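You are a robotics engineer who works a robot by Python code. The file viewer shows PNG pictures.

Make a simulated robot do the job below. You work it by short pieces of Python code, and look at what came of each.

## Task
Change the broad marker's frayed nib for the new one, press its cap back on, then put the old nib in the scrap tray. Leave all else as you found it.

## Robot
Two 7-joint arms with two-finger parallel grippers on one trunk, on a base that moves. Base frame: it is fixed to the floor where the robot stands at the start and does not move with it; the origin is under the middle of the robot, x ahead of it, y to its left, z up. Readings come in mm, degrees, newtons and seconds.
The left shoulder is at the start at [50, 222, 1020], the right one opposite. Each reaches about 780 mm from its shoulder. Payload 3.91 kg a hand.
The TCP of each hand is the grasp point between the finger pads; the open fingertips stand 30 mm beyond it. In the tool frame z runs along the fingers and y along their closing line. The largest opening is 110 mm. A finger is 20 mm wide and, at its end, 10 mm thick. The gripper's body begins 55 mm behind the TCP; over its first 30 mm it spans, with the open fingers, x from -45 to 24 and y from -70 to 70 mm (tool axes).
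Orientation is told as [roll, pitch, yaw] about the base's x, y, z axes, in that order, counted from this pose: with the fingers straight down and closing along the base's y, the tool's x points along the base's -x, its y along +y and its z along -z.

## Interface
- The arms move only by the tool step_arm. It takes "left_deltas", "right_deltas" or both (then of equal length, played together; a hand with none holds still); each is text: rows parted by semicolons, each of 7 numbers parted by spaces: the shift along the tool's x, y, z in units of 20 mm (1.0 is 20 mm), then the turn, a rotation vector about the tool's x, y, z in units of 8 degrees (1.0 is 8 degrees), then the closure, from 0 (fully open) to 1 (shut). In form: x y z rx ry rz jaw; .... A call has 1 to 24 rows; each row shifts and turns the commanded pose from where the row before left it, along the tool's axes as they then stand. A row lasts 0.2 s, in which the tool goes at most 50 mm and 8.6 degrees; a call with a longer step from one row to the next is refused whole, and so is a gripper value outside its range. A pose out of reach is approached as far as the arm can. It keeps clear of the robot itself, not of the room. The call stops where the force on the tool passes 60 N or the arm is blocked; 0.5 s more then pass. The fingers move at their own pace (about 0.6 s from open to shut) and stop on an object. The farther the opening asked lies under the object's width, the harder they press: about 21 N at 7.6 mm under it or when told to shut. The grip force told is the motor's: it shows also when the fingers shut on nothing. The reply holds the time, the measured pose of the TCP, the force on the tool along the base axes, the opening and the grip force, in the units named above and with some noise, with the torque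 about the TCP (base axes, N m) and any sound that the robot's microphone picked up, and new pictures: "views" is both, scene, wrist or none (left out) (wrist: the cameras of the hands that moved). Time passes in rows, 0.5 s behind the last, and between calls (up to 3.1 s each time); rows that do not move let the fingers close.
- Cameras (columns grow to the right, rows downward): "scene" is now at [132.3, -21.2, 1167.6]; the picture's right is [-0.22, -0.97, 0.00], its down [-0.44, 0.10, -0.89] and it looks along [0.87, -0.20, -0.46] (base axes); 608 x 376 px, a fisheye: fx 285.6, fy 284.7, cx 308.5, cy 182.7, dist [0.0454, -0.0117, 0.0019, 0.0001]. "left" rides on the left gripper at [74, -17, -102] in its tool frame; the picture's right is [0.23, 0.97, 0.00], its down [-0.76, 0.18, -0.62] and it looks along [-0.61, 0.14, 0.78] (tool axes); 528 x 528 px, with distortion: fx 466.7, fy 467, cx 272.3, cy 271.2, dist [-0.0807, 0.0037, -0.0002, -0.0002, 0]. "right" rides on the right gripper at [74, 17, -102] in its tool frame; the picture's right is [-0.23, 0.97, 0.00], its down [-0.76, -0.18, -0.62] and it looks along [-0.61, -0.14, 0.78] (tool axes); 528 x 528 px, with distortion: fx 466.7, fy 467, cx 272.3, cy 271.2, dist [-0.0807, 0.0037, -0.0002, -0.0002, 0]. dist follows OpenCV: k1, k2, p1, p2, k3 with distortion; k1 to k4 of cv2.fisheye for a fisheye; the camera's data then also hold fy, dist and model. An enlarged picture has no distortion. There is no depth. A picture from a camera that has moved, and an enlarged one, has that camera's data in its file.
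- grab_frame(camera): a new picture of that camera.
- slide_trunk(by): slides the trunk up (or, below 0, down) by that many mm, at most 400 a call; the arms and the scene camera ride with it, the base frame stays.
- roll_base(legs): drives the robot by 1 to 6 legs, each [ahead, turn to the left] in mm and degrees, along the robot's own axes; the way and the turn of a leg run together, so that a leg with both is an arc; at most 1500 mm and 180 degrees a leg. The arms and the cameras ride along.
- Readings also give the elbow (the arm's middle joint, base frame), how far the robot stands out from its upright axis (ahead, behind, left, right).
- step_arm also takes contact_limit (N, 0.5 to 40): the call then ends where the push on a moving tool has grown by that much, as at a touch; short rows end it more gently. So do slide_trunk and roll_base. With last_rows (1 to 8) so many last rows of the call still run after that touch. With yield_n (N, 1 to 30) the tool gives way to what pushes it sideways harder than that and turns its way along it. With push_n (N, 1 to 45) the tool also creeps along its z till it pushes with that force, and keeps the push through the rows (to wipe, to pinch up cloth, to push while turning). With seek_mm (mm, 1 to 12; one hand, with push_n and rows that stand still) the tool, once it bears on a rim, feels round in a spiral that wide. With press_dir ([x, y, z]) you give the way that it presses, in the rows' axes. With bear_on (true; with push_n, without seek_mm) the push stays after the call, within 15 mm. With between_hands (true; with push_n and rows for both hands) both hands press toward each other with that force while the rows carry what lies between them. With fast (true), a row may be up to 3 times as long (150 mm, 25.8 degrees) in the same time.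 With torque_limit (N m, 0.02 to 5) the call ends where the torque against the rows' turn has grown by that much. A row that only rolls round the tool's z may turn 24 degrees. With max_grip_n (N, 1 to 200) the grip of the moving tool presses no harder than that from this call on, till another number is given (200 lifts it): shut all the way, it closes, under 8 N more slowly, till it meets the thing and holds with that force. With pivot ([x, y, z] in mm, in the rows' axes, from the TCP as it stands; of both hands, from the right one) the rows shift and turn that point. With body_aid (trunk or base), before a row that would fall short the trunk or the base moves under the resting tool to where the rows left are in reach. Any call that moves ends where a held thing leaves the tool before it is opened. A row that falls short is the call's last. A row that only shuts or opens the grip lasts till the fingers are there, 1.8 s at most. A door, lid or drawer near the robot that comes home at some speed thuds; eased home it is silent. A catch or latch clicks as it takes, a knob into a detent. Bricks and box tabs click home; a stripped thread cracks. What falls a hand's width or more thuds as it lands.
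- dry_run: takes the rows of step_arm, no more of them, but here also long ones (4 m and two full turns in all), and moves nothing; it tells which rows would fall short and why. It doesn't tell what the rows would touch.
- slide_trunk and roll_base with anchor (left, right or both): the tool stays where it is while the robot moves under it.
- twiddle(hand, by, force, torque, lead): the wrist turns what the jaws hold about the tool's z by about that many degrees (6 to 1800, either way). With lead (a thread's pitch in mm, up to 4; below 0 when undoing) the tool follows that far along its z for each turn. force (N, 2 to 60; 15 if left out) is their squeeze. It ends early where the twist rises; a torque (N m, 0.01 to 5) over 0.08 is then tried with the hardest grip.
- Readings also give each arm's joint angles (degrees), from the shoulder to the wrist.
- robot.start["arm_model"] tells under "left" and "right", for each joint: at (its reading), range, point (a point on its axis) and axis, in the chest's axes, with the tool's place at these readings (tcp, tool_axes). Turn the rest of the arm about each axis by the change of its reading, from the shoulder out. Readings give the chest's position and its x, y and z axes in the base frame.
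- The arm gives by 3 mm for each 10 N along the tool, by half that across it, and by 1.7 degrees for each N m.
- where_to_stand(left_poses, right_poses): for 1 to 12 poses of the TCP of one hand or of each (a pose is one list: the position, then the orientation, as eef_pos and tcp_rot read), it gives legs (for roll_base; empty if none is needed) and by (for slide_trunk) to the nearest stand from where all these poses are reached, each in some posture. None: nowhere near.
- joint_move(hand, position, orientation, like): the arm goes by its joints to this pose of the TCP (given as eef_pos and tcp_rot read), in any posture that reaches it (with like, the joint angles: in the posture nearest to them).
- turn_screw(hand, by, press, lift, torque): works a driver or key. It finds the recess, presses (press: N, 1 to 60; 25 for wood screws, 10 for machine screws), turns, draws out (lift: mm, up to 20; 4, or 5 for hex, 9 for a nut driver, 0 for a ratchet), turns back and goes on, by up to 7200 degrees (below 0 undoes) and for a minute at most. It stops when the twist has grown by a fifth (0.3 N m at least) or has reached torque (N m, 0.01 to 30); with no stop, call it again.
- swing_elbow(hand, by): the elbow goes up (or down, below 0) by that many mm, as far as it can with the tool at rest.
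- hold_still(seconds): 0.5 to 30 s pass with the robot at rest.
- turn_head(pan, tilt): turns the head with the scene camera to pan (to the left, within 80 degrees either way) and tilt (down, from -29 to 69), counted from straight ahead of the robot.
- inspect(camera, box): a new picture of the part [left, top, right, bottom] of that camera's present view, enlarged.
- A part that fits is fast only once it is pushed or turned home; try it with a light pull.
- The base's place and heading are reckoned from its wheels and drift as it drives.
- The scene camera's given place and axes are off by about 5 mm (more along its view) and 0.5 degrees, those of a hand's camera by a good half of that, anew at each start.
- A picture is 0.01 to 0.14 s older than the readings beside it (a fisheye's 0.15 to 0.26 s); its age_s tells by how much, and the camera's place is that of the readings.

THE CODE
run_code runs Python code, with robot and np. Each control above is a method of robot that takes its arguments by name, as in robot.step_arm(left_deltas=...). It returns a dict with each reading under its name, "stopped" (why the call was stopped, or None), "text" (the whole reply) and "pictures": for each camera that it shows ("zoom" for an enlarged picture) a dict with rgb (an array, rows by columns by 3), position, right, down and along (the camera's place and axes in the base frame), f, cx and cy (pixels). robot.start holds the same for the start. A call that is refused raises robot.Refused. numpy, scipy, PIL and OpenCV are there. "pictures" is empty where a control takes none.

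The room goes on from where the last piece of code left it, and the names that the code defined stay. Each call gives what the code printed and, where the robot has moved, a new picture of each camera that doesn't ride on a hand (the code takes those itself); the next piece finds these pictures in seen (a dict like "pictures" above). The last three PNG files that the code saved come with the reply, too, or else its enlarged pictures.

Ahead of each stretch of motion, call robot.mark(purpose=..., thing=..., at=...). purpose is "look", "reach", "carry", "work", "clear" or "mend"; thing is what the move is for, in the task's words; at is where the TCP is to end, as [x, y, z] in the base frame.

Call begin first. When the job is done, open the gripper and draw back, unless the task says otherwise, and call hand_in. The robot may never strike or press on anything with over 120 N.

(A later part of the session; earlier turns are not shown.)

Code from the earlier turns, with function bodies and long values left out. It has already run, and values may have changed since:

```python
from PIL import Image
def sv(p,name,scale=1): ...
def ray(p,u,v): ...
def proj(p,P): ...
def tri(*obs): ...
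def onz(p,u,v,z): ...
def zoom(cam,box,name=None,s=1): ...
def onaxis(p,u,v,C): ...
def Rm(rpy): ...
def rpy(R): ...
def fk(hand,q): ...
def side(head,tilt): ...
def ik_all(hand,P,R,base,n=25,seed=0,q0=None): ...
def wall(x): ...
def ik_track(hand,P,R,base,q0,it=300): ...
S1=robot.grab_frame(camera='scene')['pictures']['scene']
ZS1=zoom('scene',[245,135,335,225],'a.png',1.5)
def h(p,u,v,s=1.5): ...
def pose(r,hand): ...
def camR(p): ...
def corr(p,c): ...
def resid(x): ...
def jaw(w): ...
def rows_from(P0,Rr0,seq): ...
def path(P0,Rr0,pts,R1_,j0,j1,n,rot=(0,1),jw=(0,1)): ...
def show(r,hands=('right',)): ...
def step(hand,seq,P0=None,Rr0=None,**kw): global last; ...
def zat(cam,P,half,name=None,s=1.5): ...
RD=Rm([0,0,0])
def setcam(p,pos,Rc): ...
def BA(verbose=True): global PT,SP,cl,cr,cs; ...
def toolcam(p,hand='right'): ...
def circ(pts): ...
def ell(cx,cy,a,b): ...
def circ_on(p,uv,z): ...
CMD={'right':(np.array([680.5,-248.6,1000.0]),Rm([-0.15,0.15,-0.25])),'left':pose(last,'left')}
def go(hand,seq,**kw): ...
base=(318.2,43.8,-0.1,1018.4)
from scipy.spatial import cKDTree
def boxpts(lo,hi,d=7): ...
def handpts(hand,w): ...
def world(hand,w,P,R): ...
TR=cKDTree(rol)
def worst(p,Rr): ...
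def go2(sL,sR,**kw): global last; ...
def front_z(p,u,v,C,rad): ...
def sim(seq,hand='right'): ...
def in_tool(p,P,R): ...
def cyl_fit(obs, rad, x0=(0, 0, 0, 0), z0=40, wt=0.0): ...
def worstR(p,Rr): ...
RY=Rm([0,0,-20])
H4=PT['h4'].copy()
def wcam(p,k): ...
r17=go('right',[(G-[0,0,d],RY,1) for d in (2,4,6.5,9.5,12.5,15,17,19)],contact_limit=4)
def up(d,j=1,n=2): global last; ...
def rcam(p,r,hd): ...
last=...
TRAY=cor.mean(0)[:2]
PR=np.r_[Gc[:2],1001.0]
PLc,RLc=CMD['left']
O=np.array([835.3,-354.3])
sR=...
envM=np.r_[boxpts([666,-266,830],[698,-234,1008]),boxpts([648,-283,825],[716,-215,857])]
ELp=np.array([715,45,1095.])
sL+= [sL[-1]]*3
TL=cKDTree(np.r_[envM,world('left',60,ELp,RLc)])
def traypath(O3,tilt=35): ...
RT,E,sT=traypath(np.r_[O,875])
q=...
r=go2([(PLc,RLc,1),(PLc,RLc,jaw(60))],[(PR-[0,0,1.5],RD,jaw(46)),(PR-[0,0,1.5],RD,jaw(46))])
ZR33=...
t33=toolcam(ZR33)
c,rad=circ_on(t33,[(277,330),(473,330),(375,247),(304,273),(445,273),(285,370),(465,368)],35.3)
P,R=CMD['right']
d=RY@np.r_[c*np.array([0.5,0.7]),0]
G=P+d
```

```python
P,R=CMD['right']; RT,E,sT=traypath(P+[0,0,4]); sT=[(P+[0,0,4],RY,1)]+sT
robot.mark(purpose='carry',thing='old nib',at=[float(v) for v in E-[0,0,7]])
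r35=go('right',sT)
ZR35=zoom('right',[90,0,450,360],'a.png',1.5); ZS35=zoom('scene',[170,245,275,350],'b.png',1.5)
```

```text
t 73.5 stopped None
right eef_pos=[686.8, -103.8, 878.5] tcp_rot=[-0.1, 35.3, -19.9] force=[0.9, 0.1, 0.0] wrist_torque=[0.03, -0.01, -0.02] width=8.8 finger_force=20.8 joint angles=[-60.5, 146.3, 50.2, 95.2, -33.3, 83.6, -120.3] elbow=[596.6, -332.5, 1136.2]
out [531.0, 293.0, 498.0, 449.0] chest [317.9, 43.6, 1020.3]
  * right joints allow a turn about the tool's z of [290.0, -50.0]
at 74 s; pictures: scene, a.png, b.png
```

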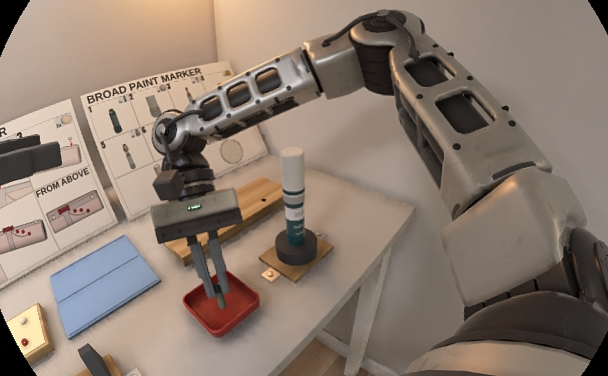

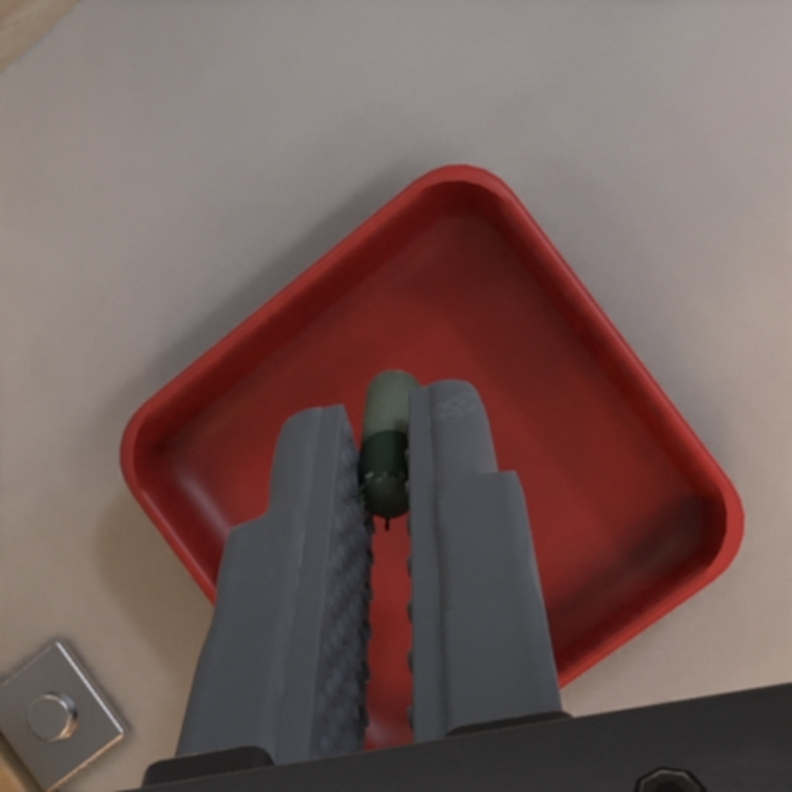

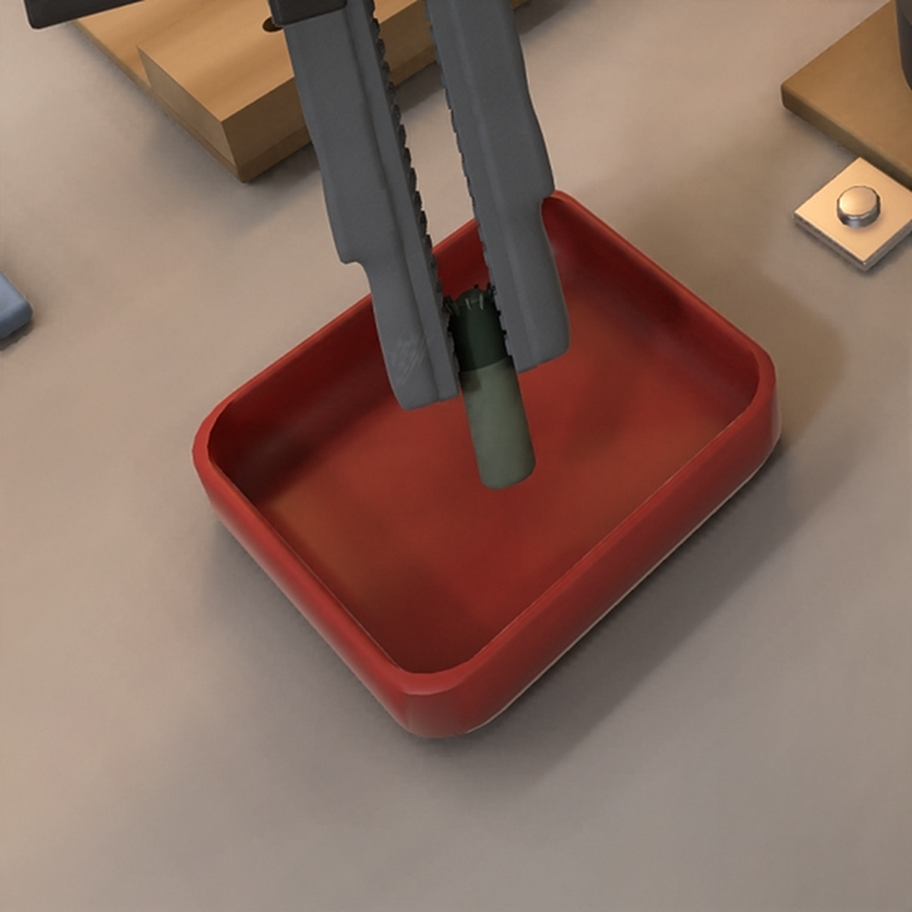

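```python
P,R=CMD['right']
r36=go('right',[(P-[0,0,d],RT,1) for d in (4,7.5,10)],contact_limit=2.5)
P,R=CMD['right']; End=np.array([672,-100,970.])
robot.mark(purpose='clear',thing='old nib',at=[float(v) for v in End])
sE=[(P,R,jaw(28)),(P,R,jaw(28))]+path(P,R,[P+[0,0,30],End],R,jaw(28),jaw(60),6,jw=(0.35,1))
print([round(TL.query(world('right',110*(1-j),p,Rr))[0].min()) for p,Rr,j in sE])
r37=go('right',sE)
last=robot.hold_still(seconds=1.5); show(last,('left','right'))
zoom('scene',[170,245,275,350],'a.png',1.5); ZSf=zoom('scene',[245,135,335,225]); Image.fromarray(np.hstack([ZS1['rgb'],ZSf['rgb']])).save('b.png')
Sf=robot.grab_frame(camera='scene')['pictures']['scene']; sv(np.vstack([S1['rgb'],Sf['rgb']]),'c.png',1.6)
```

```text
t 75.0 stopped stopped in row 3 (right hand): the force on the tool changed by as much as was asked; the commanded pose now lies on the row's line, as far along as the tool got
right eef_pos=[688.0, -105.6, 867.3] tcp_rot=[-0.1, 35.2, -19.9] force=[-0.3, -0.1, 0.9] wrist_torque=[0.01, 0.01, 0.01] width=8.8 finger_force=21.2 joint angles=[-61.5, 146.3, 49.7, 95.4, -34.1, 82.4, -120.8] elbow=[603.0, -332.0, 1130.6]
out [531.0, 293.0, 498.0, 449.0] chest [317.9, 43.6, 1020.3]
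  * right joints allow a turn about the tool's z of [290.0, -50.0]
  * stopped in row 3 (right hand) the force on the tool changed by as much as was asked; the commanded pose now lies on the row's line, as far along as the tool got
[38, 38, 46, 47, 47, 47, 47, 47]
t 77.2 stopped None
right eef_pos=[670.9, -100.5, 970.5] tcp_rot=[0.2, 35.0, -19.9] force=[-0.4, 0.1, -0.4] wrist_torque=[0.0, -0.03, 0.0] width=59.3 finger_force=0.1 joint angles=[-49.5, 144.8, 53.8, 96.6, -26.5, 92.5, -115.2] elbow=[566.1, -335.5, 1177.3]
out [513.0, 293.0, 498.0, 454.0] chest [317.9, 43.6, 1020.3]
  * right joints allow a turn about the tool's z of [290.0, -70.0]
t 78.7 stopped None
left eef_pos=[714.2, 43.7, 1096.3] tcp_rot=[-1.7, 77.7, 108.8] force=[0.3, 0.1, 0.6] wrist_torque=[0.01, 0.01, 0.01] width=59.9 finger_force=0.0 joint angles=[137.6, 47.3, -118.9, 124.4, -13.0, 4.3, -47.7] elbow=[520.4, 473.7, 1171.8]
right eef_pos=[671.2, -100.3, 970.1] tcp_rot=[0.2, 35.0, -19.9] force=[0.0, 0.3, -0.3] wrist_torque=[-0.02, -0.01, 0.0] width=59.3 finger_force=0.1 joint angles=[-49.6, 144.8, 53.8, 96.5, -26.5, 92.5, -115.3] elbow=[570.3, -336.0, 1175.1]
out [513.0, 293.0, 498.0, 454.0] chest [317.9, 43.6, 1020.3]
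  * left_mean force [-0.03, -0.01, -0.06]
  * right_mean force [-0.16, 0.3, 0.1]
at 79 s; pictures: scene, a.png, b.png, c.png
```

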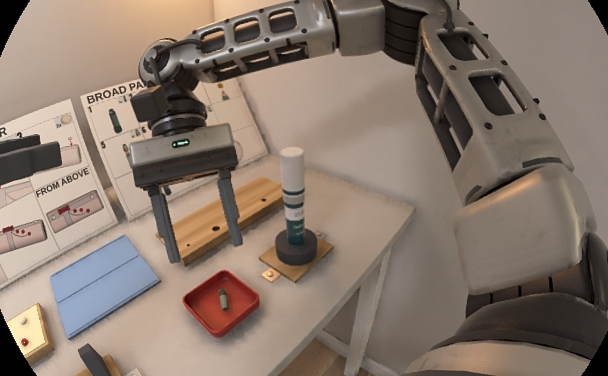

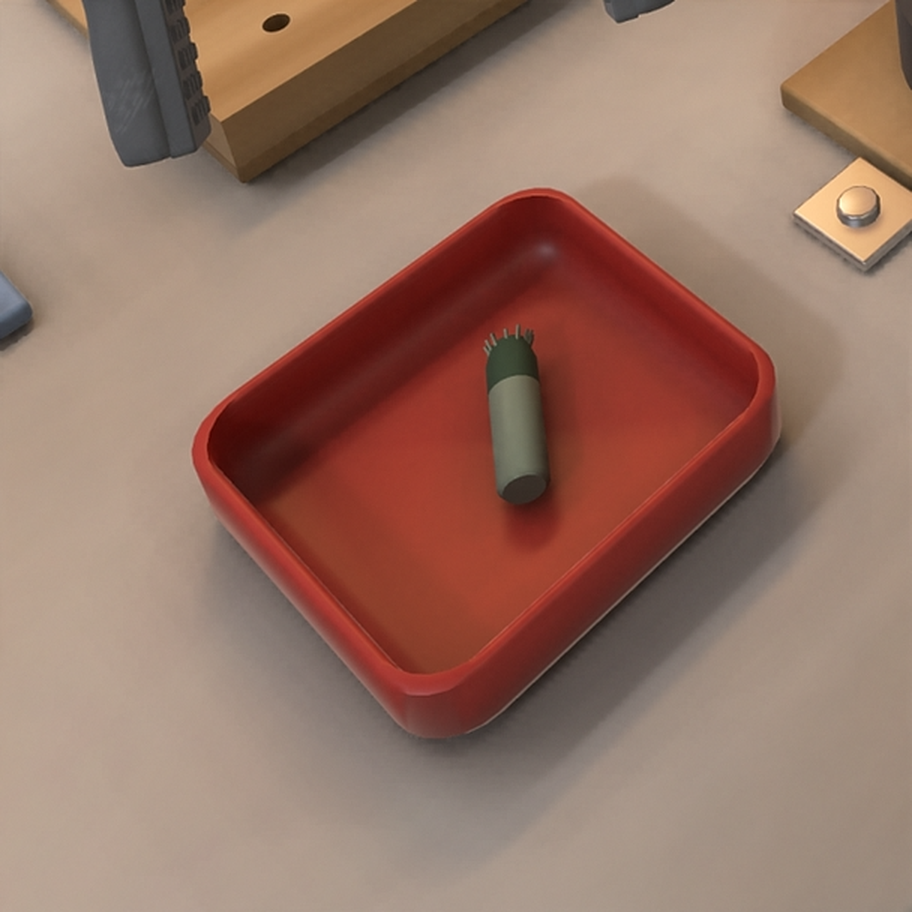

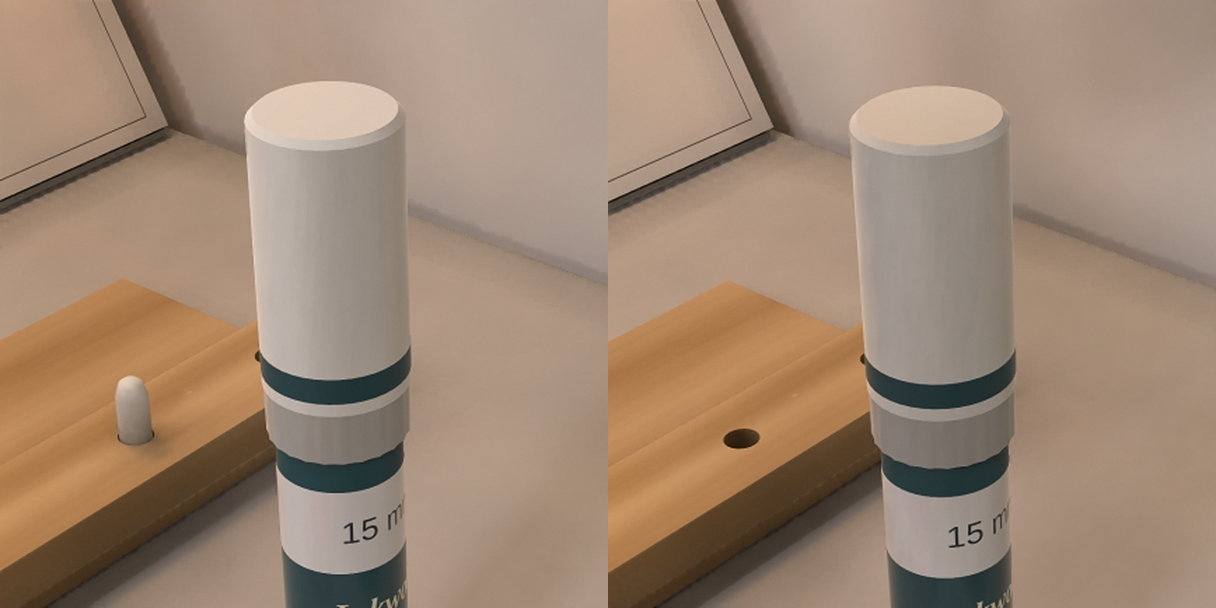

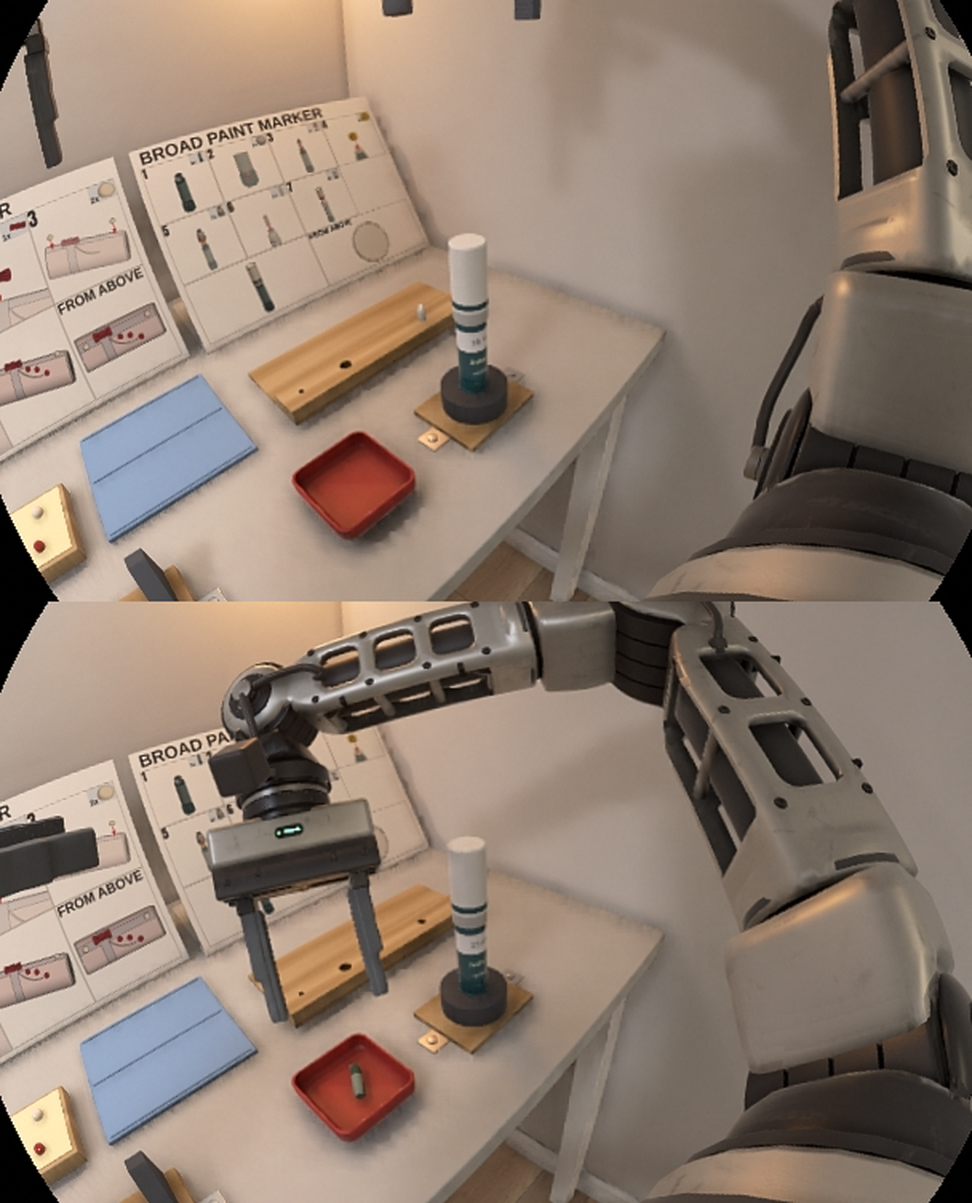

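Request:
hand_in()

```text
Handed in.
```

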